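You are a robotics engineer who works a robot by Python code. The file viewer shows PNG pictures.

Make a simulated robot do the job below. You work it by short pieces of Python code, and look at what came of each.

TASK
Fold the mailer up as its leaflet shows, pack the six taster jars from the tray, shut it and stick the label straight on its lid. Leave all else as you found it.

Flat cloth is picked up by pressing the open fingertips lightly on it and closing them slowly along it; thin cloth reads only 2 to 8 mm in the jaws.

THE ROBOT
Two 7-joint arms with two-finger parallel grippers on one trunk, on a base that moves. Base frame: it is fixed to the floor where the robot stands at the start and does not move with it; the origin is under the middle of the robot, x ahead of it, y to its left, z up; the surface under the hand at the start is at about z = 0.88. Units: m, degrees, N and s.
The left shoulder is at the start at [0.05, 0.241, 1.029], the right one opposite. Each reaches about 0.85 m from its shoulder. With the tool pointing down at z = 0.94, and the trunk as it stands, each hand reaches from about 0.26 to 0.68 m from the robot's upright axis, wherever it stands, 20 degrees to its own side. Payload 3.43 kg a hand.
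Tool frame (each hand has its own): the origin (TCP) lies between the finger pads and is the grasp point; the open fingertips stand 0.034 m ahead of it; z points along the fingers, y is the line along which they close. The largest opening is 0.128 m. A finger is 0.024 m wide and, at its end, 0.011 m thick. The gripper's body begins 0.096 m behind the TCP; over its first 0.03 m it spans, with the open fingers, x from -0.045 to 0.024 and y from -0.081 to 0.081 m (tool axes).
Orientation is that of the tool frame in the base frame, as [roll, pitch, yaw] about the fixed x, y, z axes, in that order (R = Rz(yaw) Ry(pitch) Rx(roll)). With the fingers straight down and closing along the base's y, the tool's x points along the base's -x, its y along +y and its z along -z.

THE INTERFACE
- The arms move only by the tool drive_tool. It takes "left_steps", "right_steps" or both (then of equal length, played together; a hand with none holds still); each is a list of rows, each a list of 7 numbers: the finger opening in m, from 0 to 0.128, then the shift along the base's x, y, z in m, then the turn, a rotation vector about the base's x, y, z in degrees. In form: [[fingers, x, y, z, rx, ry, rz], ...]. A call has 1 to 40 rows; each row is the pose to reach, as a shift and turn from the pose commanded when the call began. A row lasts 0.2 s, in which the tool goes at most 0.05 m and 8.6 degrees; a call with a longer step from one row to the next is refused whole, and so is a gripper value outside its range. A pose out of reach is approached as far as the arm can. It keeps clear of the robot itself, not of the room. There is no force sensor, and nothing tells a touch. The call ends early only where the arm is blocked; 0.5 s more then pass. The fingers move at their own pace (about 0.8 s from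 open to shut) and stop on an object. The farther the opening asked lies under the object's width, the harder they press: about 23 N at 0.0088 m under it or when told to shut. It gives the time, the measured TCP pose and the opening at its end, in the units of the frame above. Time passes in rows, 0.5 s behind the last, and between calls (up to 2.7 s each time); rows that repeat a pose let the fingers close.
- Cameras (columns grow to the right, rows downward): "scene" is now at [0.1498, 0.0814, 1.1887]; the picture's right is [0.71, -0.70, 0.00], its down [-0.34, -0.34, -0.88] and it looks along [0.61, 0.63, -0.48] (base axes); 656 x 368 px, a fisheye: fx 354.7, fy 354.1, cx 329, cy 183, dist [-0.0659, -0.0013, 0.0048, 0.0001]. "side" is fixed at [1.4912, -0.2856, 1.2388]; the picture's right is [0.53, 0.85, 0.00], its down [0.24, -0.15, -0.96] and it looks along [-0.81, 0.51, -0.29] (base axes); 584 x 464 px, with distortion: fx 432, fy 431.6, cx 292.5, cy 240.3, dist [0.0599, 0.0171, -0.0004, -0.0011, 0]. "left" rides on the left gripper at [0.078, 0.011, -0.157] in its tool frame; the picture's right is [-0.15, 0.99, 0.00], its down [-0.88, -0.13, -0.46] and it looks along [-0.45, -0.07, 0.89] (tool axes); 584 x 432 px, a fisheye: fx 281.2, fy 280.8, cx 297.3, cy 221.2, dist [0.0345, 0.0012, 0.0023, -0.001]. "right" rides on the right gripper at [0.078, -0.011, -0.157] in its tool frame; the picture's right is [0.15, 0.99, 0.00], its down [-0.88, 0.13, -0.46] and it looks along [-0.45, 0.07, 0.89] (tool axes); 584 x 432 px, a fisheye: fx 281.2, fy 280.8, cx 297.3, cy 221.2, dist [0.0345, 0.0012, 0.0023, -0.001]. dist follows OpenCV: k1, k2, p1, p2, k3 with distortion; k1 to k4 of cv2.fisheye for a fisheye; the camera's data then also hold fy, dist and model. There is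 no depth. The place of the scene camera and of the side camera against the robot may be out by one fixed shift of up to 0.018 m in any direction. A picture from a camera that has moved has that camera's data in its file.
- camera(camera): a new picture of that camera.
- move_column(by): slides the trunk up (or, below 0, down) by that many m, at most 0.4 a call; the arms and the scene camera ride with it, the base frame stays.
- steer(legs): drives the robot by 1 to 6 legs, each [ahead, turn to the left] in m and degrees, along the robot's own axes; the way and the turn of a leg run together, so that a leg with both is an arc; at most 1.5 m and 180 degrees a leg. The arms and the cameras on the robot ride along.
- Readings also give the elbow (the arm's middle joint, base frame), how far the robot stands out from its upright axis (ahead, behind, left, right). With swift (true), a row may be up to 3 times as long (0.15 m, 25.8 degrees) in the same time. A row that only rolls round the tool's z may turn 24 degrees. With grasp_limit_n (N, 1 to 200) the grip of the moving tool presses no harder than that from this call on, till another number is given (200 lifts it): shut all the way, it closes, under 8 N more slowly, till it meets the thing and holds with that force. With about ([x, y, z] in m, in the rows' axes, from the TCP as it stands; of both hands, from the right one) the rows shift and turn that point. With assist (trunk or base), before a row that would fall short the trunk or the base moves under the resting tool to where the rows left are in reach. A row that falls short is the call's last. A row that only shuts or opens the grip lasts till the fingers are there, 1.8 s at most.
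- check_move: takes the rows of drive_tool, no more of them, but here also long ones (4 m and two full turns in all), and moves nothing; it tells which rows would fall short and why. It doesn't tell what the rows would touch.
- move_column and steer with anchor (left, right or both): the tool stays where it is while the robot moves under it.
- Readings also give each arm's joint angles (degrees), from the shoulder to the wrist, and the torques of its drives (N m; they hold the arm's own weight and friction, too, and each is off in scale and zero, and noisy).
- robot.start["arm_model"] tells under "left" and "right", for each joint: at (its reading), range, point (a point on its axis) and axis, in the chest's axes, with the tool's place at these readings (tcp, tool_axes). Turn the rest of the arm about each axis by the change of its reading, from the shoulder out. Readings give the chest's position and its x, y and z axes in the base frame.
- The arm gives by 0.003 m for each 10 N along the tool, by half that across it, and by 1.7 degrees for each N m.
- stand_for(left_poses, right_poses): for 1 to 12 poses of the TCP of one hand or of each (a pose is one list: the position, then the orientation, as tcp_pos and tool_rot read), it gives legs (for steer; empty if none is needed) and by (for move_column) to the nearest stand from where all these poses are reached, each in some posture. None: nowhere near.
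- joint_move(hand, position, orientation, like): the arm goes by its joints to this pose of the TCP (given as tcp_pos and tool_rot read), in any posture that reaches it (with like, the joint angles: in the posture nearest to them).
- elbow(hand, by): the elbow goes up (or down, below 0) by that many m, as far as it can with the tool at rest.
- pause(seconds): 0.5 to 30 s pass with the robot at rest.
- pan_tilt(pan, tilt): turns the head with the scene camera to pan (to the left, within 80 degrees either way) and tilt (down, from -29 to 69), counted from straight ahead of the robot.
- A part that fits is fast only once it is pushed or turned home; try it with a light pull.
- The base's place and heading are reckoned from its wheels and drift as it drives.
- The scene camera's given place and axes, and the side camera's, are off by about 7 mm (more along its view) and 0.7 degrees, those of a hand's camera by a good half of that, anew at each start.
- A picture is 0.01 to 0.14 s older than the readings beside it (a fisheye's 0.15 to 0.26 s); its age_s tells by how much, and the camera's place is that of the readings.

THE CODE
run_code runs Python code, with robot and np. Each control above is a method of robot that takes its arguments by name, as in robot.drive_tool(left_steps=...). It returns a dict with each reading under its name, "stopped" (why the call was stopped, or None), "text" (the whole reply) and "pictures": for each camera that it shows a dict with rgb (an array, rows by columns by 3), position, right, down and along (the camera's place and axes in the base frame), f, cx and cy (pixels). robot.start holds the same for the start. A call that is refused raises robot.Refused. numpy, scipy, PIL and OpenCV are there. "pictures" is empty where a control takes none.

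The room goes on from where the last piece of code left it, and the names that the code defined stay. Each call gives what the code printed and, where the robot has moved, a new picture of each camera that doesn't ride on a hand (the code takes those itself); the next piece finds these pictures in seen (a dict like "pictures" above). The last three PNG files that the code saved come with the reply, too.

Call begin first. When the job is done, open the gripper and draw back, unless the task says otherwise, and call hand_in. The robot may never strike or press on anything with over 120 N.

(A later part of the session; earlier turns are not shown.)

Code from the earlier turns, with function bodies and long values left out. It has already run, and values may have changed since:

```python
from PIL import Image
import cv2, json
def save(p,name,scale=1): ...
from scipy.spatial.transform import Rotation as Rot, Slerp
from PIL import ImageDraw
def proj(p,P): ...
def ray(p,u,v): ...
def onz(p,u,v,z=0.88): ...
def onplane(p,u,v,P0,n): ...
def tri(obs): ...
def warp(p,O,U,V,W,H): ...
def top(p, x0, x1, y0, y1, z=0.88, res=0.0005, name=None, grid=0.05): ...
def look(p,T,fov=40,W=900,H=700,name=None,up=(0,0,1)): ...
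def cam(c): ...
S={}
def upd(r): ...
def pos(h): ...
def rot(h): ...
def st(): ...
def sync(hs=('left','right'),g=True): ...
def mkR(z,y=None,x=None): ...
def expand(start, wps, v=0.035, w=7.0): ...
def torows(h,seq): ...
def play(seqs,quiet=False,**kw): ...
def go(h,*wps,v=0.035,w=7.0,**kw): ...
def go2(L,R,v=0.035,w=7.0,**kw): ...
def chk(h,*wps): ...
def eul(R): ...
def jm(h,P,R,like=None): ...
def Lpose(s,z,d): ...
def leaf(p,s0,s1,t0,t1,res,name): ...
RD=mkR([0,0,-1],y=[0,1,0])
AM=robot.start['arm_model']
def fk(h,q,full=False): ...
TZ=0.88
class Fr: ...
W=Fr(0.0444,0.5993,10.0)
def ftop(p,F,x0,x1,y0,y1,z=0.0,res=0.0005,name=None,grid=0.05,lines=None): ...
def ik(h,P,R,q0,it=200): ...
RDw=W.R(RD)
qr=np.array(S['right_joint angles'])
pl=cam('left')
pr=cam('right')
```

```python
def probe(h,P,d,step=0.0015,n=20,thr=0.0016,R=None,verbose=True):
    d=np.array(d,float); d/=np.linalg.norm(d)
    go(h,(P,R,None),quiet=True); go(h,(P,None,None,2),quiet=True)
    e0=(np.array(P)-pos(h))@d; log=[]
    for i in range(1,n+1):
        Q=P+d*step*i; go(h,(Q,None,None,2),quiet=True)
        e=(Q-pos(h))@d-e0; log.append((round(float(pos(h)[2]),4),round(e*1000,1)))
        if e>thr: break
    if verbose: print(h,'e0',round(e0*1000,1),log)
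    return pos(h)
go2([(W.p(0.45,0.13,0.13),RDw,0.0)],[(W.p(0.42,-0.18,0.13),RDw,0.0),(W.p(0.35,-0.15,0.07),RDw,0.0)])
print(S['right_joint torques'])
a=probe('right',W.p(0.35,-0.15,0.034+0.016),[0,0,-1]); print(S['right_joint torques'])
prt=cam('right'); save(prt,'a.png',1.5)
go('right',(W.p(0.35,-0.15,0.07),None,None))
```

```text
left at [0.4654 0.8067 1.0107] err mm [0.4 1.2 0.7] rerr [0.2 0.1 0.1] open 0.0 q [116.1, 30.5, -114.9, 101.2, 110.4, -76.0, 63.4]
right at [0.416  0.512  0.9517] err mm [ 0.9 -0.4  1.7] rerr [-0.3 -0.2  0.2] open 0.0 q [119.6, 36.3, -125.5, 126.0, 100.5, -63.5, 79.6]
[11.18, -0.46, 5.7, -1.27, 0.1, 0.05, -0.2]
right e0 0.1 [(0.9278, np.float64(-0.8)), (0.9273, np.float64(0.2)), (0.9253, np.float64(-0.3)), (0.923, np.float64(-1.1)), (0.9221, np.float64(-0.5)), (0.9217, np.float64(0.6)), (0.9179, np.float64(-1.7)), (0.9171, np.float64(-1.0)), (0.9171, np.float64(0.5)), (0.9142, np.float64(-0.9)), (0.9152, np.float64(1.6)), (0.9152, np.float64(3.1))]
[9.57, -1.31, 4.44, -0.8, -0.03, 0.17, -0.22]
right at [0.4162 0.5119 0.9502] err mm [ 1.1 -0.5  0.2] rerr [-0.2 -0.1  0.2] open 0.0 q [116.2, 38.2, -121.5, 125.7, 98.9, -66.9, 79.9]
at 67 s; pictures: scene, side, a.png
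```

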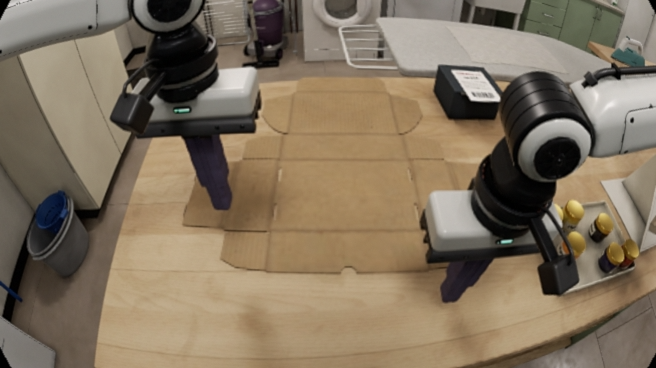

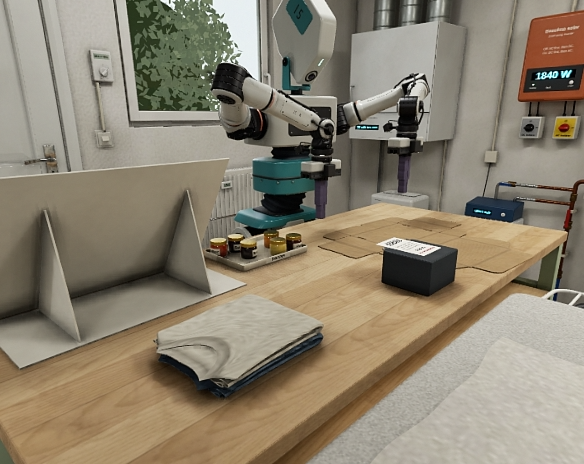

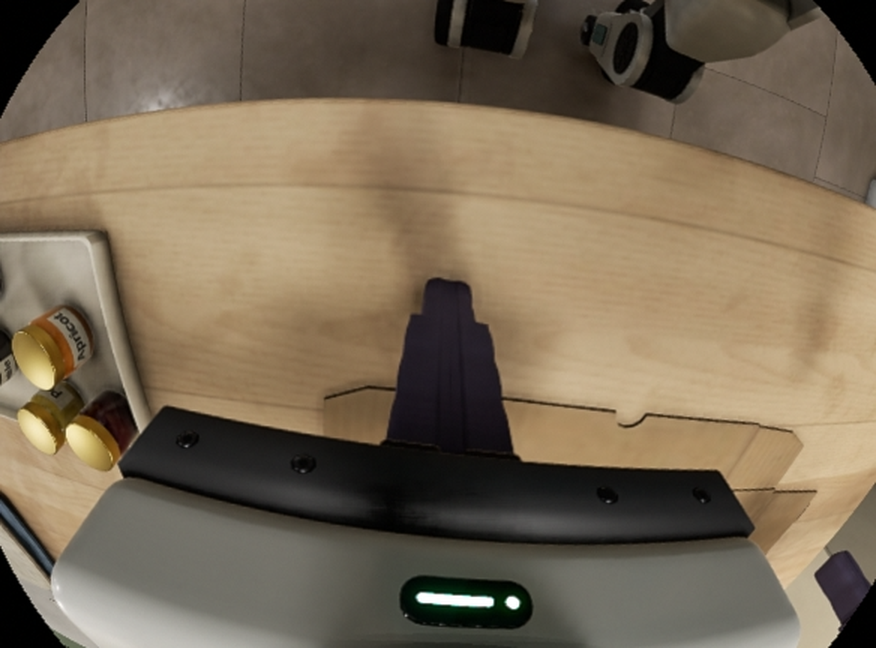

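```python
TZ=0.881
def Rz(a): return Rot.from_euler('z',a,degrees=True)
def Ry(a): return Rot.from_euler('y',a,degrees=True)
def Rx(a): return Rot.from_euler('x',a,degrees=True)
CAL=[]
def snap(c):
    p=cam(c); p['cam']=c
    if c in('left','right'): p['open']=S[c+'_opening']
    return p
poses=[((0.55,0.16,0.15),0,0),((0.50,0.16,0.08),-45,0),((0.50,0.14,0.12),-90,0),((0.48,0.2,0.2),30,0),((0.55,0.16,0.13),-20,-25),((0.52,0.14,0.10),-60,20)]
for (x,y,z),yw,pt in poses:
    RL=W.R(Rz(yw)*Ry(pt)*RD); RR=W.R(Rz(-yw)*Ry(pt)*RD)
    ok=go2([(W.p(x,y,z),RL,None)],[(W.p(x,-y-0.03,z+0.02),RR,None)])
    upd(robot.pause(seconds=0.6))
    CAL+= [snap('left'),snap('right')]
    if not ok: break
go2([(W.p(0.42,0.33,0.22),RDw,None)],[(W.p(0.42,-0.33,0.22),RDw,None)])
for pn,tl in[(-25,45),(20,55),(0,38),(0,48)]:
    upd(robot.pan_tilt(pan=pn,tilt=tl)); robot.pause(seconds=0.5); CAL.append(snap('scene'))
ims=[np.array(ftop(p,W,0.22,0.92,-0.4,0.4,res=0.002,grid=0)) for p in CAL]
Image.fromarray(np.vstack([np.hstack(ims[i*4:i*4+4]) for i in range(4)])).save('a.png')
```

```text
left at [0.5575 0.8533 1.0323] err mm [-0.8  0.9  1.3] rerr [0.2 0.1 0.1] open 0.0 q [111.5, 24.7, -113.4, 74.3, 112.6, -82.8, 44.2]
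right at [0.6196 0.508  1.0517] err mm [0.6 0.3 0.7] rerr [-0.   0.2  0.3] open 0.0 q [113.8, 28.1, -113.9, 74.2, 113.6, -84.9, 40.4]
left at [0.5082 0.8446 0.96  ] err mm [-0.8  0.9 -1. ] rerr [ 0.3  0.2 -0. ] open 0.0 q [106.3, 31.2, -113.8, 90.8, 104.0, -75.4, 9.8]
right at [0.5711 0.4975 0.9807] err mm [ 1.3 -1.5 -0.3] rerr [ 0.1 -0.2  0.1] open 0.0 q [108.5, 35.8, -113.4, 91.8, 104.7, -77.5, 6.3]
left at [0.5126 0.8243 1.0018] err mm [0.1 0.3 0.8] rerr [ 0.3 -0.1 -0.1] open 0.0 q [108.0, 29.2, -108.5, 89.4, 105.7, -81.1, -33.6]
right at [0.5675 0.5186 1.0217] err mm [ 1.2 -0.1  0.7] rerr [ 0.2 -0.3  0.3] open 0.0 q [110.2, 33.6, -108.3, 90.0, 106.8, -83.3, -37.5]
left at [0.4812 0.8805 1.0812] err mm [-1.2  0.9  0.2] rerr [-0.1  0.2  0.2] open 0.0 q [124.9, 36.7, -117.9, 93.3, 117.3, -83.9, 78.5]
right at [0.5577 0.456  1.1   ] err mm [ 0.7 -0.1 -1. ] rerr [-0.   0.   0.1] open 0.0 q [126.8, 40.3, -117.6, 92.2, 117.2, -87.4, 74.4]
left at [0.5589 0.8537 1.0109] err mm [ 0.6  1.3 -0.1] rerr [ 0.3 -0.1  0.2] open 0.0 q [116.2, 39.6, -119.3, 103.5, 89.2, -55.3, 44.3]
right at [0.6215 0.5068 1.0308] err mm [ 2.5 -0.9 -0.2] rerr [-0.2 -0.   0.1] open 0.0 q [117.6, 44.5, -117.7, 103.1, 92.0, -58.2, 37.7]
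left at [0.53   0.8283 0.9813] err mm [-2.2  0.8  0.3] rerr [ 0.3 -0.1 -0.1] open 0.0 q [105.6, 9.2, -118.5, 64.5, 111.5, -94.4, -11.9]
right at [0.5865 0.521  1.0004] err mm [ 0.5 -1.2 -0.6] rerr [-0.  -0.1  0.3] open 0.0 q [107.6, 14.1, -117.3, 67.5, 110.2, -96.1, -13.8]
left at [0.4002 0.9984 1.1023] err mm [-0.5  1.2  1.3] rerr [-0.   0.1  0.3] open 0.0 q [135.9, 60.4, -122.5, 104.6, 112.4, -93.5, 38.8]
right at [0.5149 0.3482 1.102 ] err mm [-0.4  1.   1. ] rerr [ 0.  -0.1 -0.1] open 0.0 q [135.6, 60.6, -122.1, 105.0, 112.3, -93.2, 39.1]
at 94 s; pictures: scene, side, a.png
```

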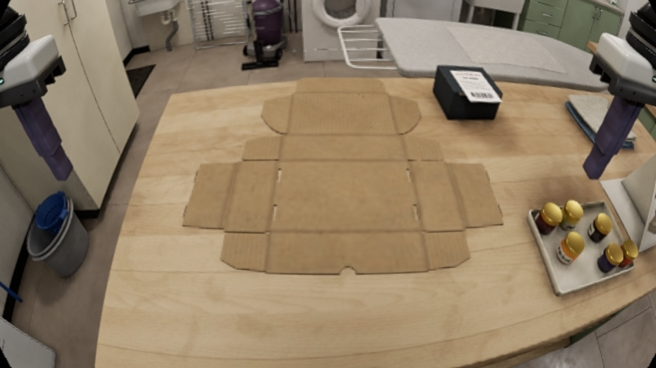

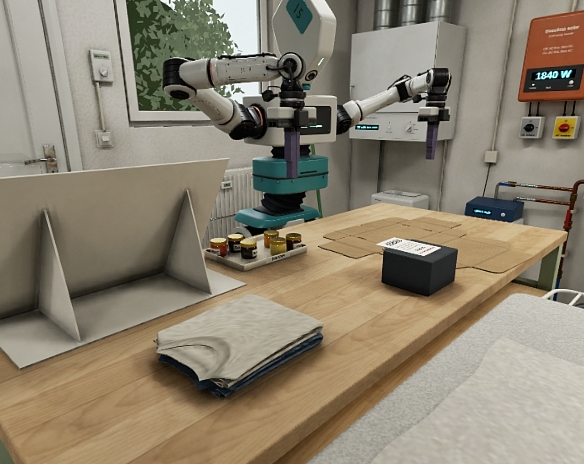

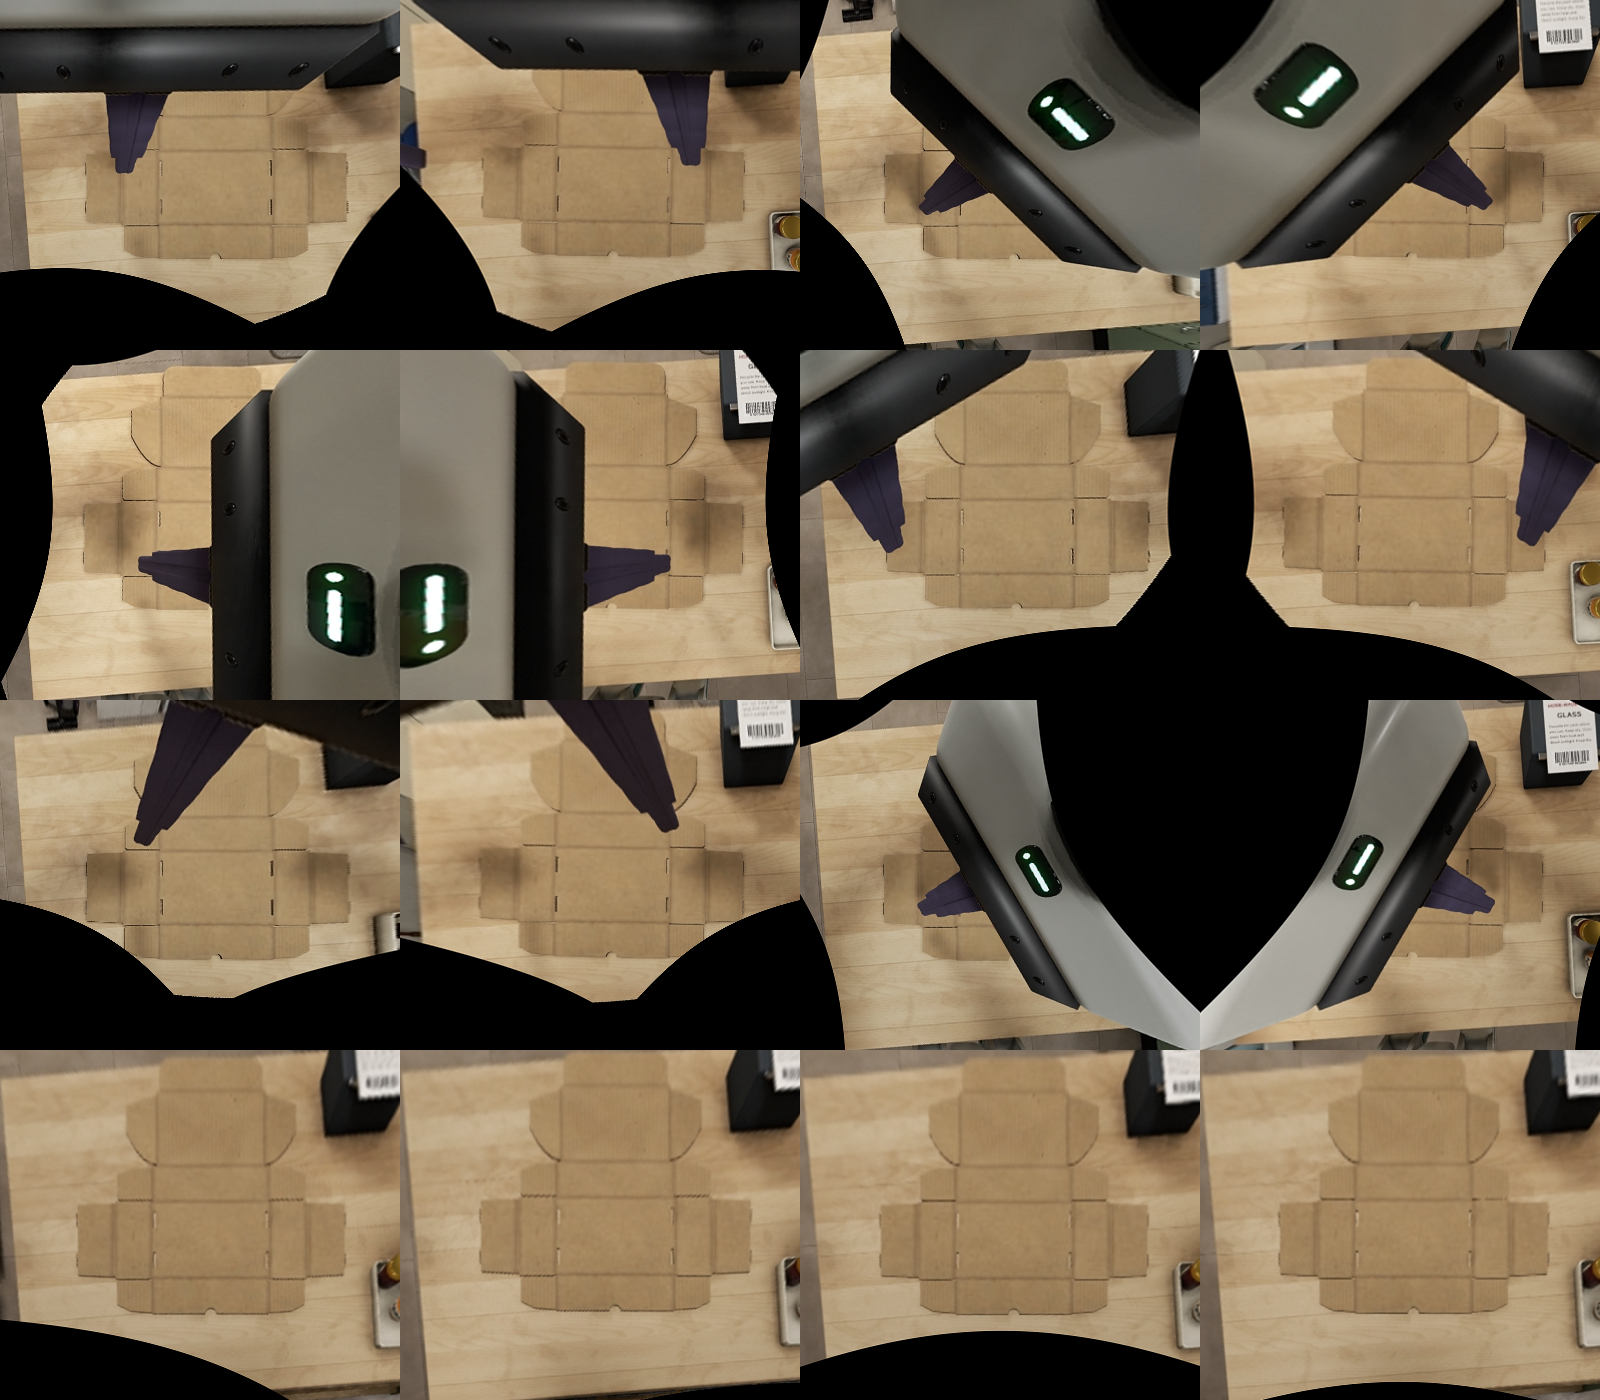

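```python
from scipy.optimize import least_squares
COR={c:np.zeros(6) for c in('left','right','scene','side')}; SSH=np.zeros(3)
def corr(p,c=None,v=None,ssh=None):
    c=c or p['cam']; v=COR[c] if v is None else v
    raw=p.get('raw',p)
    A=np.stack([raw['right'],raw['down'],raw['along']],1); U,_,Vt=np.linalg.svd(A); A=U@Vt
    A2=A@Rot.from_rotvec(v[3:]).as_matrix()
    q=dict(raw); q['raw']=raw; q['cam']=c; q['position']=raw['position']+A@v[:3]+((SSH if ssh is None else ssh) if c=='scene' else 0); q['right'],q['down'],q['along']=A2.T
    return q
def rays(p,uv):
    x=(uv[:,0]-p['cx'])/p['f']; y=(uv[:,1]-p['cy'])/p['fy']; k=p['dist']; td=np.hypot(x,y)+1e-12; th=td.copy()
    for _ in range(10): th=th-(th*(1+k[0]*th**2+k[1]*th**4+k[2]*th**6+k[3]*th**8)-td)/(1+3*k[0]*th**2+5*k[1]*th**4+7*k[2]*th**6+9*k[3]*th**8)
    return np.stack([x/td*np.sin(th),y/td*np.sin(th),np.cos(th)],1)
def matchall(CAL,res=0.001,half=30,srch=22):
    x0,x1,y0,y1=0.26,0.84,-0.33,0.30; G=[];M=[]
    for p in CAL:
        q=corr(p); im=np.array(ftop(q,W,x0,x1,y0,y1,z=0.0015,res=res,grid=0)).astype(np.float32)
        m=((im[...,0]>im[...,2]*1.25)&(im[...,0]>55)).astype(np.uint8); m=cv2.morphologyEx(m,cv2.MORPH_CLOSE,np.ones((7,7),np.uint8)); m=cv2.erode(m,np.ones((9,9),np.uint8))
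        g=np.log(im.mean(2)+10); g=cv2.GaussianBlur(g,(0,0),1.3)-cv2.GaussianBlur(g,(0,0),5); G.append(np.clip(g,-0.04,0.04)); M.append(m)
    out={}
    for i in range(len(CAL)):
        for j in range(i+1,len(CAL)):
            L=[]
            for v in range(half+srch,G[0].shape[0]-half-srch,35):
                for u in range(half+srch,G[0].shape[1]-half-srch,35):
                    if not M[i][v-half:v+half,u-half:u+half].all() or not M[j][v-half-5:v+half+5,u-half-5:u+half+5].all(): continue
                    t=G[i][v-half:v+half,u-half:u+half]; gy,gx=np.gradient(t); ev=np.linalg.eigvalsh([[np.sum(gx*gx),np.sum(gx*gy)],[np.sum(gx*gy),np.sum(gy*gy)]])
                    if ev[0]<0.25*ev[1]: continue
                    c=cv2.matchTemplate(G[j][v-half-srch:v+half+srch,u-half-srch:u+half+srch],t,cv2.TM_CCOEFF_NORMED); _,mx,_,(a,b)=cv2.minMaxLoc(c)
                    if mx<0.6 or min(a,b)<1 or max(a,b)>2*srch-1: continue
                    da=0.5*(c[b,a-1]-c[b,a+1])/(c[b,a-1]-2*mx+c[b,a+1]); db=0.5*(c[b-1,a]-c[b+1,a])/(c[b-1,a]-2*mx+c[b+1,a])
                    L.append((W.p(x1-v*res,y1-u*res,0.0015),W.p(x1-(v+b+db-srch)*res,y1-(u+a+da-srch)*res,0.0015)))
            if L:
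                L=np.array(L); out[i,j]=(rays(CAL[i],proj(corr(CAL[i]),L[:,0])),rays(CAL[j],proj(corr(CAL[j]),L[:,1])))
    return out
def resid(x,MT,pri=True):
    cs={'left':x[:6],'right':x[6:12],'scene':x[12:18]}; Q=[corr(p,v=cs[p['cam']],ssh=x[18:21]) for p in CAL]; r=[]
    for (i,j),(a,b) in MT.items():
        X=[]
        for q,d in((Q[i],a),(Q[j],b)):
            D=d@np.stack([q['right'],q['down'],q['along']]); X.append(q['position']+D*((TZ+0.0015+x[21]-q['position'][2])/D[:,2])[:,None])
        r.append((X[0]-X[1])[:,:2].ravel()/0.001)
    if pri: r.append(3*x/np.array(([0.004]*3+[0.007]*3)*2+[0.007]*3+[0.012]*3+[0.01]*3+[0.0003]))
    return np.concatenate(r)
for it in range(2):
    MT=matchall(CAL); x=np.r_[COR['left'],COR['right'],COR['scene'],SSH,0]
    print('n',sum(len(a) for a,b in MT.values()),'med',np.median(np.abs(resid(x,MT,False))))
    s=least_squares(resid,x,args=(MT,),loss='soft_l1',x_scale=0.005); x=s.x
    COR['left'],COR['right'],COR['scene'],SSH=x[:6],x[6:12],x[12:18],x[18:21]
    print(np.round(x*1000,1),'med',np.median(np.abs(resid(x,MT,False))))
def snap(c):
    p=cam(c); p['cam']=c; return corr(p)
ims=np.array([np.array(ftop(corr(CAL[i]),W,0.36,0.94,-0.33,0.28,z=0.002,res=0.0005,grid=0)) for i in (0,1,6,7,8,9,4,5)]).astype(float)
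ok=(ims[...,0]>ims[...,2]*1.2)&(ims[...,0]>45)
ok=np.array([cv2.erode(cv2.morphologyEx(o.astype(np.uint8),cv2.MORPH_CLOSE,np.ones((9,9),np.uint8)),np.ones((9,9),np.uint8)) for o in ok])
av=(ims*ok[...,None]).sum(0)/(ok.sum(0)[...,None]+1e-6)
im=Image.fromarray(av.astype(np.uint8)); d=ImageDraw.Draw(im)
for xx in range(400,940,50):
    d.text((1,(940-xx)*2-5),str(xx),fill=(255,0,0))
    for yy in range(-300,280,50):
        u=(280-yy)*2; v=(940-xx)*2; d.line([u-3,v,u+3,v],fill=(0,0,255)); d.line([u,v-3,u,v+3],fill=(0,0,255))
for yy in range(-300,280,50): d.text(((280-yy)*2-8,1),str(yy),fill=(255,0,0))
im.save('a.png')
```

```text
n 5399 med 4.360485393535868
[ 0.3  2.1 -1.6 -1.7  6.8  8.4  0.4 -3.8 -2.3 -3.5 -0.5 -8.1 -2.3 -5.5 12.5 -7.3  0.7  4.8  8.1 -3.5 -5.7 -0.5] med 0.6446143559085682
n 5375 med 0.6119539886180192
[ 0.2  2.1 -1.7 -2.3  6.9  8.9  0.4 -3.8 -2.2 -3.6 -0.4 -7.7 -2.2 -5.5 12.4 -7.1  0.9  5.1  8.2 -3.3 -5.9 -0.4] med 0.5923535022973048
at 94 s; pictures: a.png
```

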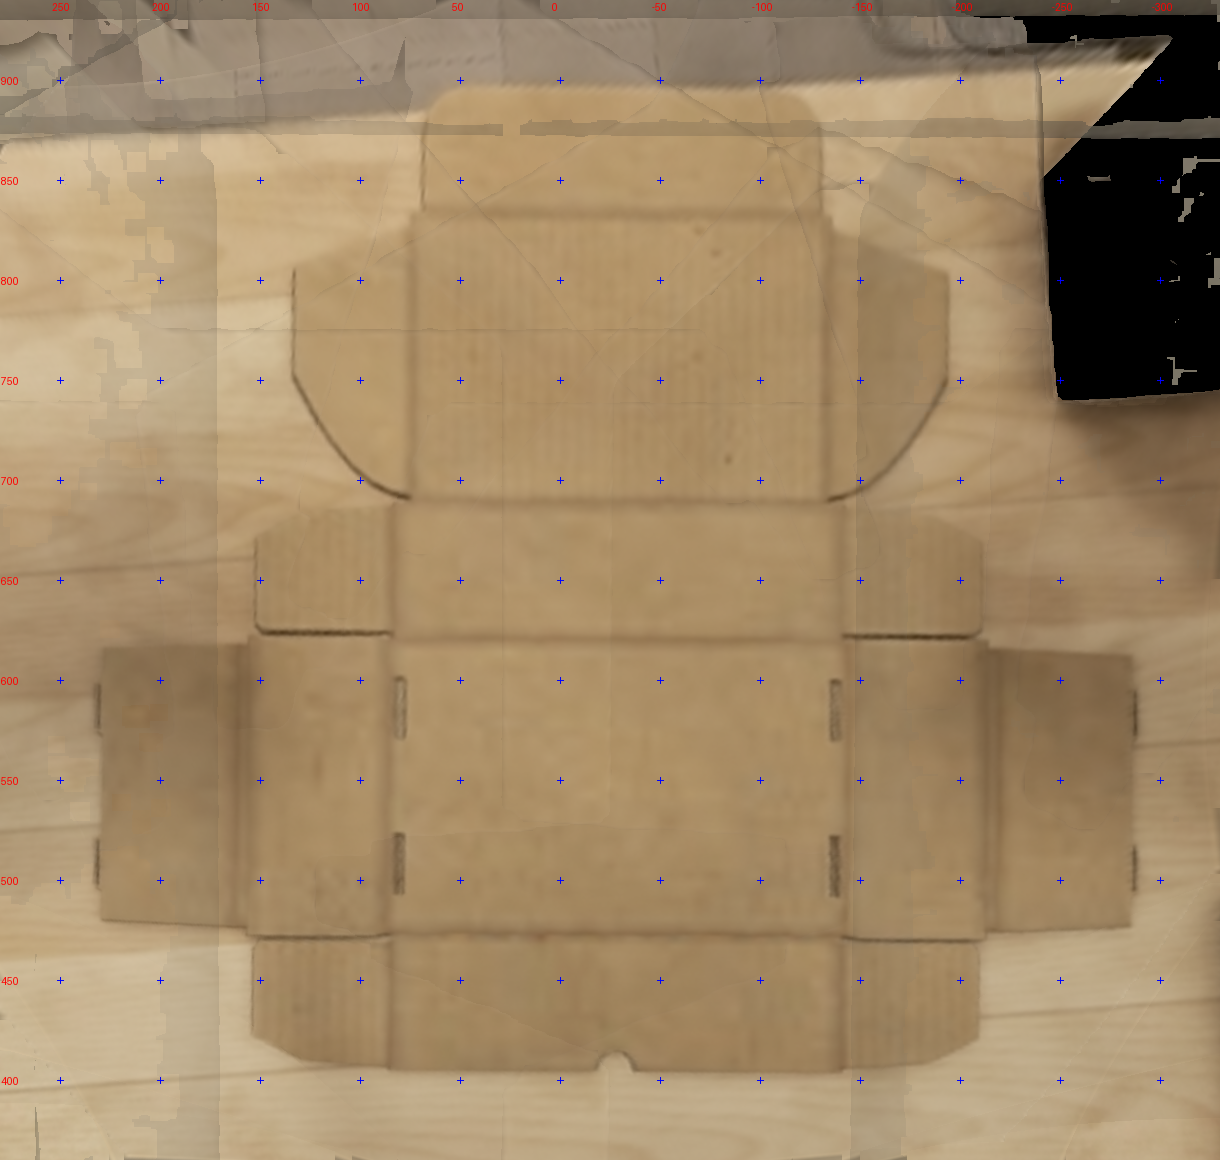

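```python
upd(robot.pause(seconds=0.5))
def toolview(p,h,plane,res=0.0002,grid=0.01):
    P=pos(h); R=rot(h)
    if plane=='x': O=[0.012,-0.05,-0.12]; U=[0,res,0]
    else: O=[-0.05,plane,-0.12]; U=[res,0,0]
    im=Image.fromarray(warp(p,P+R.apply(O),R.apply(U),R.apply([0,0,res]),int(0.1/res),int(0.17/res))); d=ImageDraw.Draw(im)
    for a in range(-50,51,10):
        for b in range(-120,51,10):
            u=(a+50)/1000/res; v=(b+120)/1000/res; d.line([u-2,v,u+2,v],fill=(255,255,0)); d.line([u,v-2,u,v+2],fill=(255,255,0))
            if a==-50: d.text((u+3,v-5),str(b),fill=(255,0,0))
        d.text((u-5,2),str(a),fill=(255,0,0))
    return np.array(im)
go('right',(W.p(0.36,-0.06,0.22),RDw,0.0))
robot.pause(seconds=0.5); pr=snap('right'); sc=snap('scene')
A=toolview(pr,'right','x'); Bv=toolview(sc,'right','x')
go('right',(None,W.R(Rz(80)*RD),0.0)); upd(robot.pause(seconds=0.5)); sc2=snap('scene')
C=toolview(sc2,'right',0.0)
Image.fromarray(np.hstack([A,Bv,C])).save('a.png')
```

```text
right at [0.4099 0.6044 1.0995] err mm [ 0.6  1.7 -1.5] rerr [-0.3  0.1  0. ] open 0.0 q [132.7, 22.0, -110.8, 109.2, 127.1, -77.0, 75.4]
right at [0.41   0.6027 1.1008] err mm [ 0.7 -0.  -0.2] rerr [-0.   0.2  0.4] open 0.0 q [121.1, 25.1, -98.1, 109.5, 118.4, -86.2, 1.0]
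at 101 s; pictures: scene, side, a.png
```

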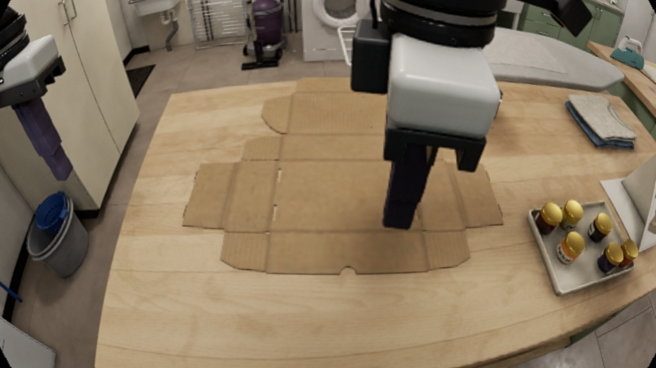

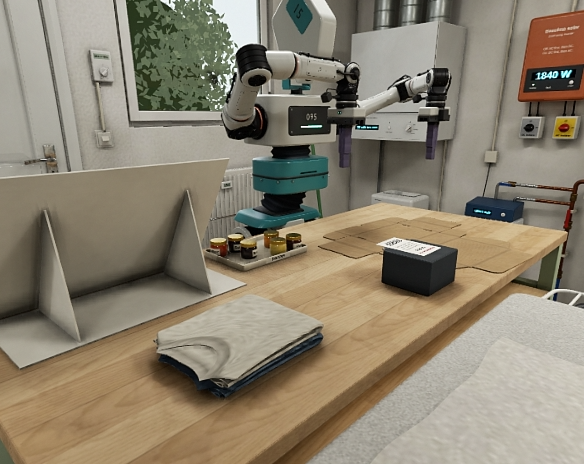

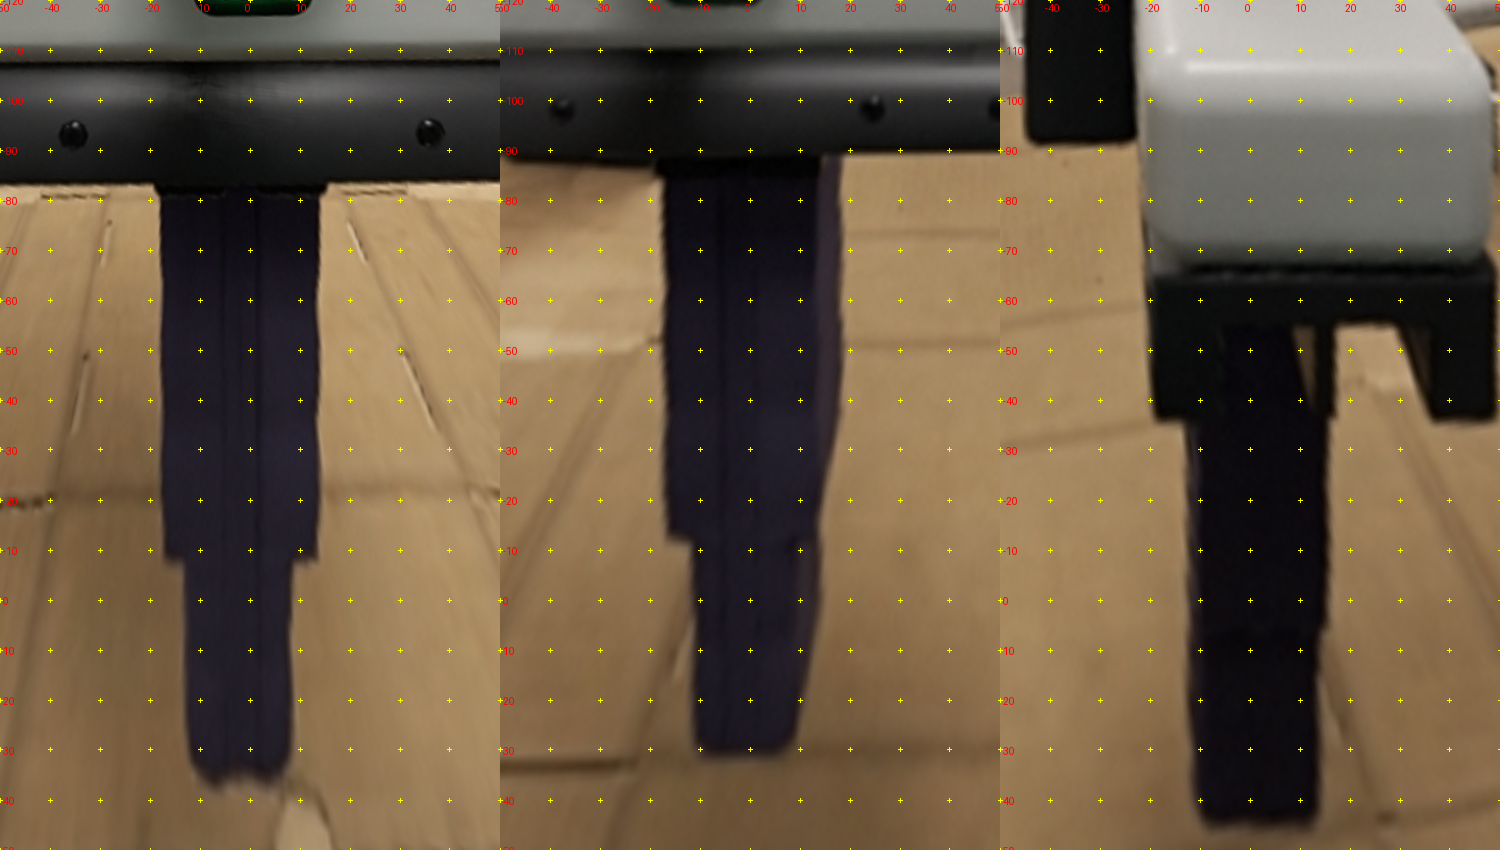

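```python
upd(robot.pause(seconds=0.5)); pl=snap('left'); pr=snap('right')
FC=[]
for h,p in(('left',pl),('right',pr)):
    A=toolview(p,h,'x').astype(float); 
    A=warp(p,pos(h)+rot(h).apply([0.012,-0.05,-0.12]),rot(h).apply([0,0.0002,0]),rot(h).apply([0,0,0.0002]),500,850).astype(float)
    m=(A[...,0]<75)
    for z in(-0.06,-0.03,0.01):
        row=m[int((z+0.12)/0.0002)]; idx=np.where(row[130:370])[0]+130; c=(idx.min()+idx.max())/2*0.0002-0.05
        print(h,z,round(c*1000,1),round((idx.max()-idx.min())*0.2,1))
        FC.append((h,p['raw'],rays(p,proj(p,pos(h)+rot(h).apply([0.012,c,z])))[0],pos(h),rot(h)))
def resid2(x,MT):
    r=[]
    for h,raw,d,P,R in FC:
        q=corr(raw,h,v=x[:6] if h=='left' else x[6:12]); D=R.inv().apply(d@np.stack([q['right'],q['down'],q['along']])); O=R.inv().apply(q['position']-P)
        r+=[(O+D*(0.012-O[0])/D[0])[1]/0.001]*120
    return np.r_[resid(x,MT),r]
x=np.r_[COR['left'],COR['right'],COR['scene'],SSH,0]
x=least_squares(resid2,x,args=(MT,),loss='soft_l1',x_scale=0.005).x
COR['left'],COR['right'],COR['scene'],SSH=x[:6],x[6:12],x[12:18],x[18:21]
print(np.round(x*1000,1),'med',np.median(np.abs(resid(x,MT,False))),resid2(x,MT)[-720::120])
# ---- model of the blank (mm); each panel: parent, hinge origin in parent, outward dir in parent, polygon (out, along)
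HX,HY=73.7,115.5
def rect(l,w): return [(0,-w),(l,-w),(l,w),(0,w)]
ear=[(0,2),(66,2),(68.5,5),(68.5,48),(45,62),(0,66.5)]
flap=[(0,2),(15,7),(30,19),(45,38),(59,62),(59,116),(0,137)]
# panel frame: x outward, z = inside face normal, y = z cross x
PAN={'F':('base',(-HX,0),180,[(0,-112.7),(68,-112.7),(68,-9),(59,0),(68,9),(68,112.7),(0,112.7)]),
 'K':('base',(HX,0),0,rect(69,112.7)),
 'FL':('F',(0,-112.7),-90,[(a,b) for a,b in ear]),'FR':('F',(0,112.7),90,[(a,-b) for a,b in ear]),
 'KL':('K',(0,112.7),90,[(a,-b) for a,b in ear]),'KR':('K',(0,-112.7),-90,[(a,b) for a,b in ear]),
 'lid':('K',(69,0),0,rect(144,104.5)),
 'DL':('lid',(0,104.5),90,[(a,-b) for a,b in flap]),'DR':('lid',(0,-104.5),-90,flap),
 'T':('lid',(144,0),0,[(0,-99.5),(46,-99.5),(59,-94),(64,-82),(64,82),(59,94),(46,99.5),(0,99.5)]),
 'L':('base',(0,HY),90,rect(68.5,74.5)),'R':('base',(0,-HY),-90,rect(68.5,74.5)),
 'Ls':('L',(68.5,0),0,rect(5.7,71)),'Rs':('R',(68.5,0),0,rect(5.7,71)),
 'Li':('Ls',(5.7,0),0,[(0,-71),(67.5,-68),(67.5,68),(0,71)]),'Ri':('Rs',(5.7,0),0,[(0,-71),(67.5,-68),(67.5,68),(0,71)])}
ANG={k:0.0 for k in PAN}
def frames(ang):
    T={'base':(np.array([0,0,1.0]),Rot.identity())}
    for k,(pa,o,yw,poly) in PAN.items():
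        P,R=T[pa]; T[k]=(P+R.apply([o[0],o[1],0]),R*Rz(yw)*Ry(-ang[k]))
    return T
def pp(k,a,b,c=0,ang=None):
    P,R=frames(ang or ANG)[k]; return P+R.apply([a,b,c])
def polys(ang):
    T=frames(ang); out={'base':np.array([(-HX,-HY,1),(HX,-HY,1),(HX,HY,1),(-HX,HY,1)])}
    for k,(pa,o,yw,poly) in PAN.items():
        P,R=T[k]; out[k]=P+R.apply([(a,b,0) for a,b in poly])
    return out
def bp(*a): return B.p(np.array(a[0] if len(a)==1 else a,float)/1000)
def bi(P): return B.inv(P)*1000
def overlay(p,name=None,ang=None,T=None,fov=60,Wd=1100,H=800,only=None,up=None):
    T=bp(0,0,40) if T is None else bp(T)
    a=T-p['position']; a/=np.linalg.norm(a)
    if up is None: up=(0,0,1) if abs(a[2])<0.93 else B.v(1,0,0)
    q=look(p,T,fov,Wd,H,up=up); im=Image.fromarray(q['rgb']); d=ImageDraw.Draw(im)
    if only!=[]:
      for k,poly in polys(ang or ANG).items():
        if only and k not in only: continue
        uv=proj(q,np.array([bp(v) for v in poly])); d.line([tuple(v) for v in uv]+[tuple(uv[0])],fill=(0,255,255),width=1)
    if name: im.save(name)
    q['im']=im; return q
B=W.sub(0.5467,-0.0285,-0.4)
go('right',(W.p(0.42,-0.3,0.2),W.R(Rz(45)*RD),0.0))
sc=snap('scene'); overlay(sc,'a.png',fov=75)
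```

```text
left -0.06 -1.3 30.2
left -0.03 -1.3 30.2
left 0.01 -0.8 20.0
right -0.06 -1.2 29.6
right -0.03 -1.3 30.2
right 0.01 -1.9 19.8
[ 1.2  1.7 -1.3 -3.   4.8  8.8  1.5 -3.4 -2.6 -2.9 -2.5 -7.9 -2.5 -5.5 12.4 -7.1  1.8  5.5  8.2 -2.8 -6.  -0.4] med 0.6226599516419296 [-0.5399 -0.5962 -0.172  -0.2944 -0.4541 -1.1342]
right at [0.5117 0.3764 1.0808] err mm [ 1.6 -0.4 -0.2] rerr [ 0.   0.4 -0. ] open 0.0 q [123.5, 59.9, -110.1, 107.4, 108.5, -94.2, 0.2]
at 103 s; pictures: scene, side, a.png
```

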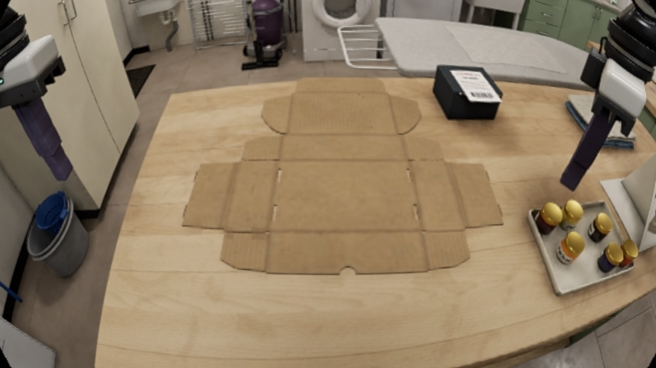

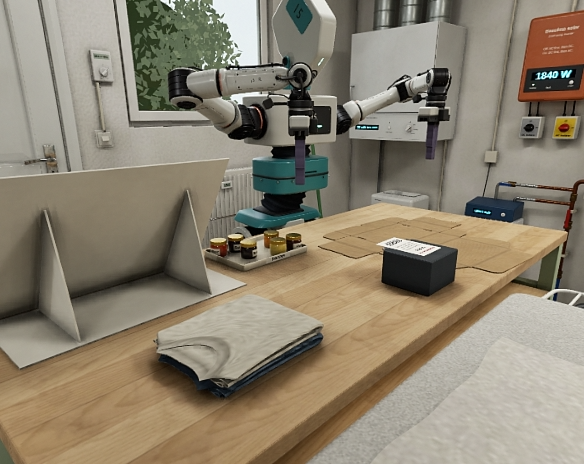

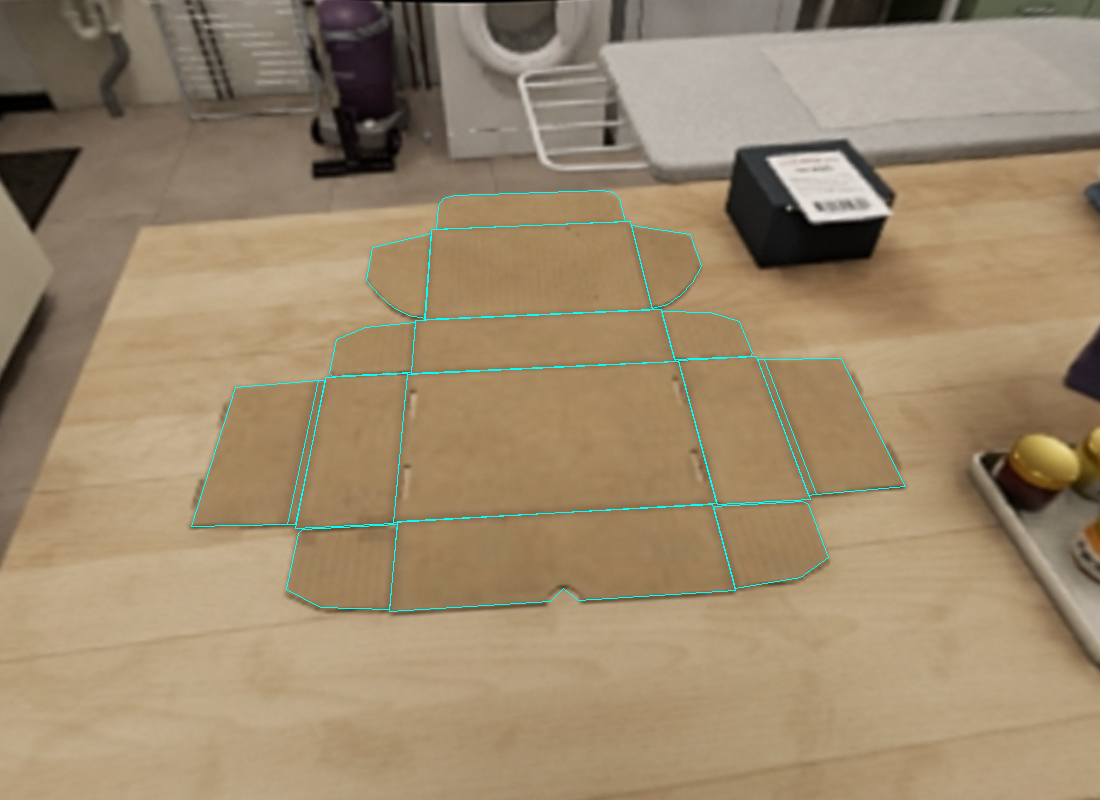

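```python
def tip(P,R,g=None,off=(0,0,34),n=None):
    # P: mm in box frame of the tool point off (mm, tool axes); R in box frame
    Rw=B.R(R); w=(bp(P)-Rw.apply(np.array(off)/1000),Rw,g)
    return w if n is None else w+(n,)
def where(h,off=(0,0,34)): return bi(pos(h)+rot(h).apply(np.array(off)/1000))
RLo=Rz(-90)*RD; RRo=Rz(90)*RD   # cameras outward, jaws along x
go2([tip((0,85,100),RLo,0.0),tip((0,85,10),RLo,0.0)],[tip((0,-85,100),RRo,0.0),tip((0,-85,10),RRo,0.0)])
go2([tip((0,85,-0.5),RLo,0.0,n=4)],[tip((0,-85,-0.5),RRo,0.0,n=4)])
print(where('left'),where('right'))
B0=B; B=W.sub(0.46,0.0,0)
go2([tip((0,85,-0.5),RLo,0.0)],[tip((0,-85,-0.5),RRo,0.0)],v=0.01)
print(where('left'),where('right'))
go2([tip((0,85,20),RLo,0.0),tip((0,140,100),RLo,0.0)],[tip((0,-85,20),RRo,0.0),tip((0,-140,100),RRo,0.0)])
upd(robot.pan_tilt(pan=0,tilt=52)); robot.pause(seconds=0.5)
sc=snap('scene'); overlay(sc,'a.png',fov=85)
```

```text
left at [0.5728 0.7494 0.9243] err mm [-0.8 -0.6 -0.7] rerr [ 0.  -0.1  0.2] open 0.0 q [98.3, 10.0, -112.6, 66.8, 106.3, -74.1, -37.3]
right at [0.603  0.5822 0.9254] err mm [ 1.1 -0.2  0.4] rerr [-0.   0.2  0. ] open 0.0 q [97.0, 19.6, -109.3, 72.9, 101.7, -76.1, -38.9]
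left at [0.5727 0.7509 0.9171] err mm [-0.9  0.9  2.6] rerr [-0.  -0.3  0.2] open 0.0 q [97.3, 10.0, -112.7, 66.7, 105.6, -73.4, -37.2]
right at [0.6023 0.5823 0.9175] err mm [ 0.4 -0.1  3. ] rerr [-0.   0.1 -0.1] open 0.0 q [96.0, 19.5, -109.4, 72.6, 100.9, -75.3, -38.9]
[-0.5236 85.997   2.1005] [  0.3071 -85.1195   2.5001]
left at [0.4821 0.7639 0.9176] err mm [-0.6  1.   3.1] rerr [-0.  -0.3 -0.2] open 0.0 q [104.1, 21.7, -116.7, 95.6, 101.7, -67.7, -21.7]
right at [0.5127 0.5949 0.9164] err mm [ 0.5 -0.6  1.9] rerr [ 0.  -0.1  0.1] open 0.0 q [99.5, 23.1, -110.6, 94.9, 97.6, -72.7, -21.1]
[-0.1893 86.0336  2.6005] [  0.4808 -85.6525   1.4001]
left at [0.4726 0.8167 1.0148] err mm [-0.5 -0.4 -0.2] rerr [-0.2 -0.1  0.3] open 0.0 q [114.1, 32.4, -112.1, 99.8, 108.7, -78.5, -28.2]
right at [0.5222 0.5421 1.0145] err mm [ 0.5  0.8 -0.5] rerr [-0.   0.2  0.2] open 0.0 q [110.0, 33.3, -106.9, 99.2, 105.7, -82.1, -27.8]
at 113 s; pictures: scene, side, a.png
```

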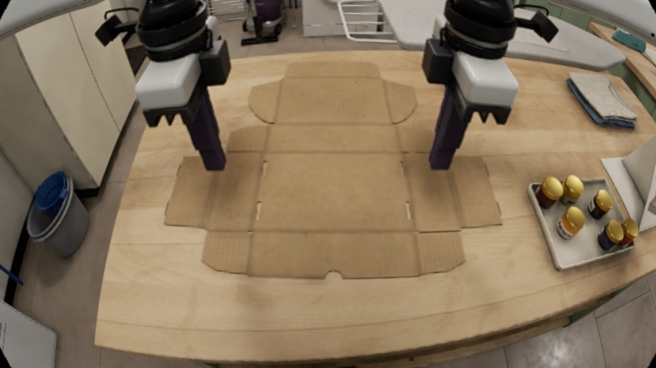

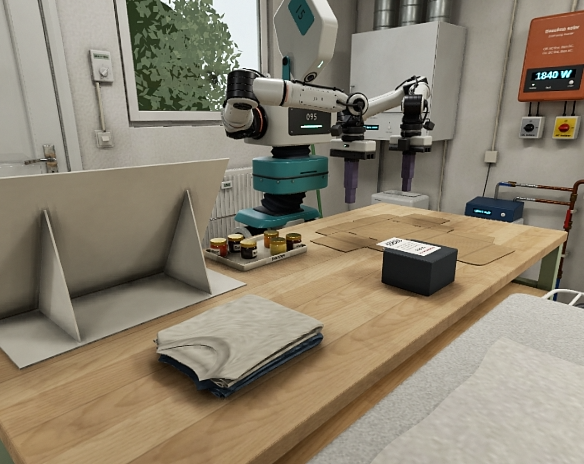

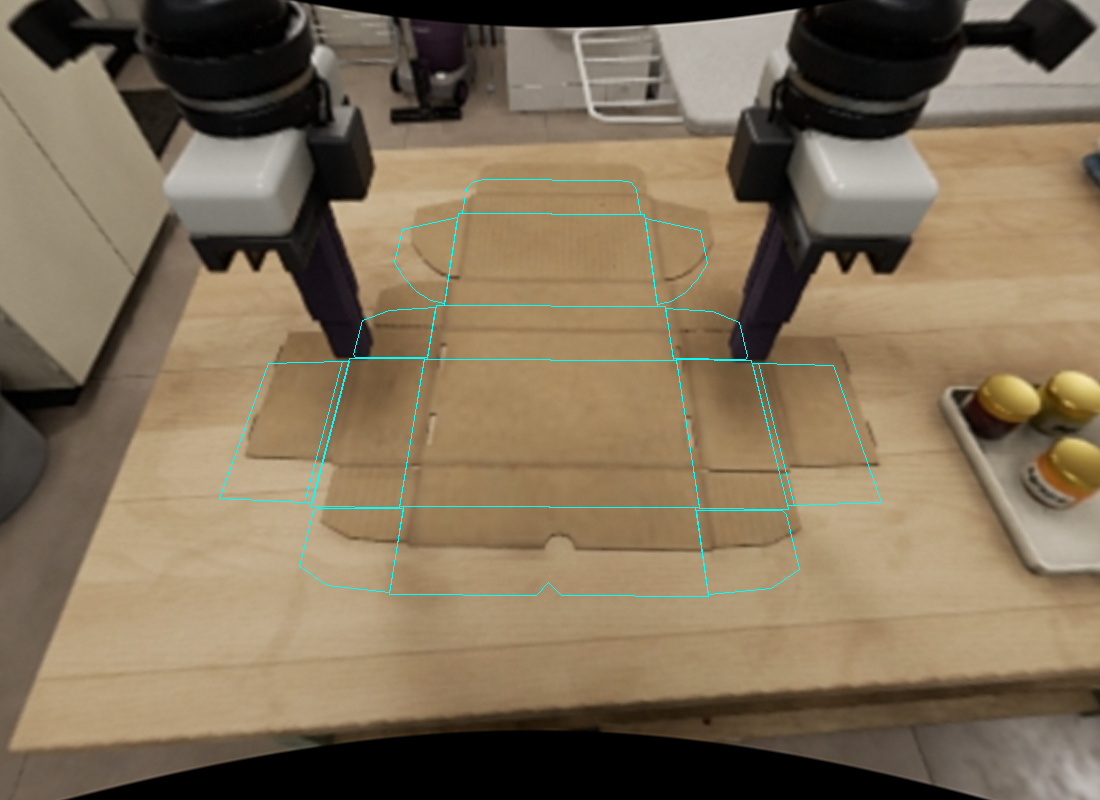

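```python
from scipy.optimize import minimize
from scipy.ndimage import map_coordinates
def hp(im,res):
    im=im.astype(np.float32); g=np.log(im.mean(2)+10)
    return np.clip(cv2.GaussianBlur(g,(0,0),0.0012/res)-cv2.GaussianBlur(g,(0,0),0.005/res),-0.05,0.05)
REFim=np.array(ftop(corr(CAL[-1]),B0,-0.16,0.37,-0.28,0.28,z=0.002,res=0.001,grid=0)); REF=hp(REFim,0.001)
def fitB(p,reg=(-145,150,-190,190),srch=15,apply=True):
    global B
    x0,x1,y0,y1=reg; F=B
    for it in range(2):
        im=np.array(ftop(p,F,-0.25,0.45,-0.35,0.35,z=0.002,res=0.001,grid=0)); G=hp(im,0.001)
        m=((im[...,0]>im[...,2]*1.2)&(im[...,0]>50)).astype(np.uint8); m=cv2.erode(cv2.morphologyEx(m,cv2.MORPH_CLOSE,np.ones((5,5),np.uint8)),np.ones((15,15),np.uint8)).astype(np.float32)
        X,Y=np.meshgrid(np.arange(x0,x1,2.),np.arange(y0,y1,2.)); X=X.ravel(); Y=Y.ravel(); r=map_coordinates(REF,[370-X,280-Y],order=1)
        def f(v):
            c,s=np.cos(v[2]/150),np.sin(v[2]/150); co=[450-(c*X-s*Y+v[0]),350-(s*X+c*Y+v[1])]
            g=map_coordinates(G,co,order=1); w=map_coordinates(m,co,order=0)
            return -(w*g*r).sum()/np.sqrt((w*g*g).sum()*(w*r*r).sum()+1e-12)
        ss=np.arange(-srch,srch+1,3.) if it==0 else [0.]
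        v0=min(((a,b,c) for a in ss for b in ss for c in((-6,-3,0,3,6) if it==0 else (0,))),key=f)
        s=minimize(f,v0,method='Nelder-Mead',options=dict(initial_simplex=np.array(v0)+np.r_[np.zeros((1,3)),np.eye(3)*1.5],xatol=0.05)); v=s.x
        F=F.sub(v[0]/1000,v[1]/1000,np.degrees(v[2]/150))
    print('fit ncc %.2f'%-s.fun,'moved',np.round(bi(F.p(0,0,0))[:2],1),round(F.yaw-B.yaw,2),'in W',W.inv(F.p(0,0,0))[:2],round(F.yaw-W.yaw,2))
    if apply: B=F
    return F
B=W.sub(0.495,-0.01,-0.5); fitB(sc)
go2([tip((0,85,100),RLo,0.0),tip((0,85,10),RLo,0.0)],[tip((0,-85,100),RRo,0.0),tip((0,-85,10),RRo,0.0)],quiet=True)
go2([tip((0,85,-2.5),RLo,0.0,n=4)],[tip((0,-85,-2.5),RRo,0.0,n=4)],quiet=True)
B=W.sub(0.455,0.003,0)
go2([tip((0,85,-2.5),RLo,0.0)],[tip((0,-85,-2.5),RRo,0.0)],v=0.01)
go2([tip((0,85,20),RLo,0.0),tip((0,140,100),RLo,0.0)],[tip((0,-85,20),RRo,0.0),tip((0,-140,100),RRo,0.0)],quiet=True)
robot.pause(seconds=0.5)
sc=snap('scene'); fitB(sc,srch=30); overlay(sc,'a.png',fov=85)
for h in('left','right'): fitB(snap(h),apply=False,srch=3)
```

```text
fit ncc 0.90 moved [1.5 0.8] -0.14 in W [ 0.4965 -0.0092] -0.64
left at [0.4796 0.7659 0.9164] err mm [2.4 0.9 3.9] rerr [ 0.1 -1.  -0.2] open 0.0 q [103.7, 22.5, -116.5, 96.9, 100.1, -67.4, -20.6]
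right at [0.5093 0.5965 0.9168] err mm [ 2.6 -1.1  4.3] rerr [ 0.1 -0.5  0.2] open 0.0 q [99.9, 22.8, -111.6, 95.8, 97.1, -71.5, -19.9]
fit ncc 0.91 moved [13.7 -3.8] 0.26 in W [ 0.4687 -0.0008] 0.26
fit ncc 0.61 moved [-0.6  1.8] 0.08 in W [0.4681 0.0011] 0.34
fit ncc 0.64 moved [ 0.7 -1.3] -0.25 in W [ 0.4694 -0.0021] 0.01
at 119 s; pictures: scene, side, a.png
```

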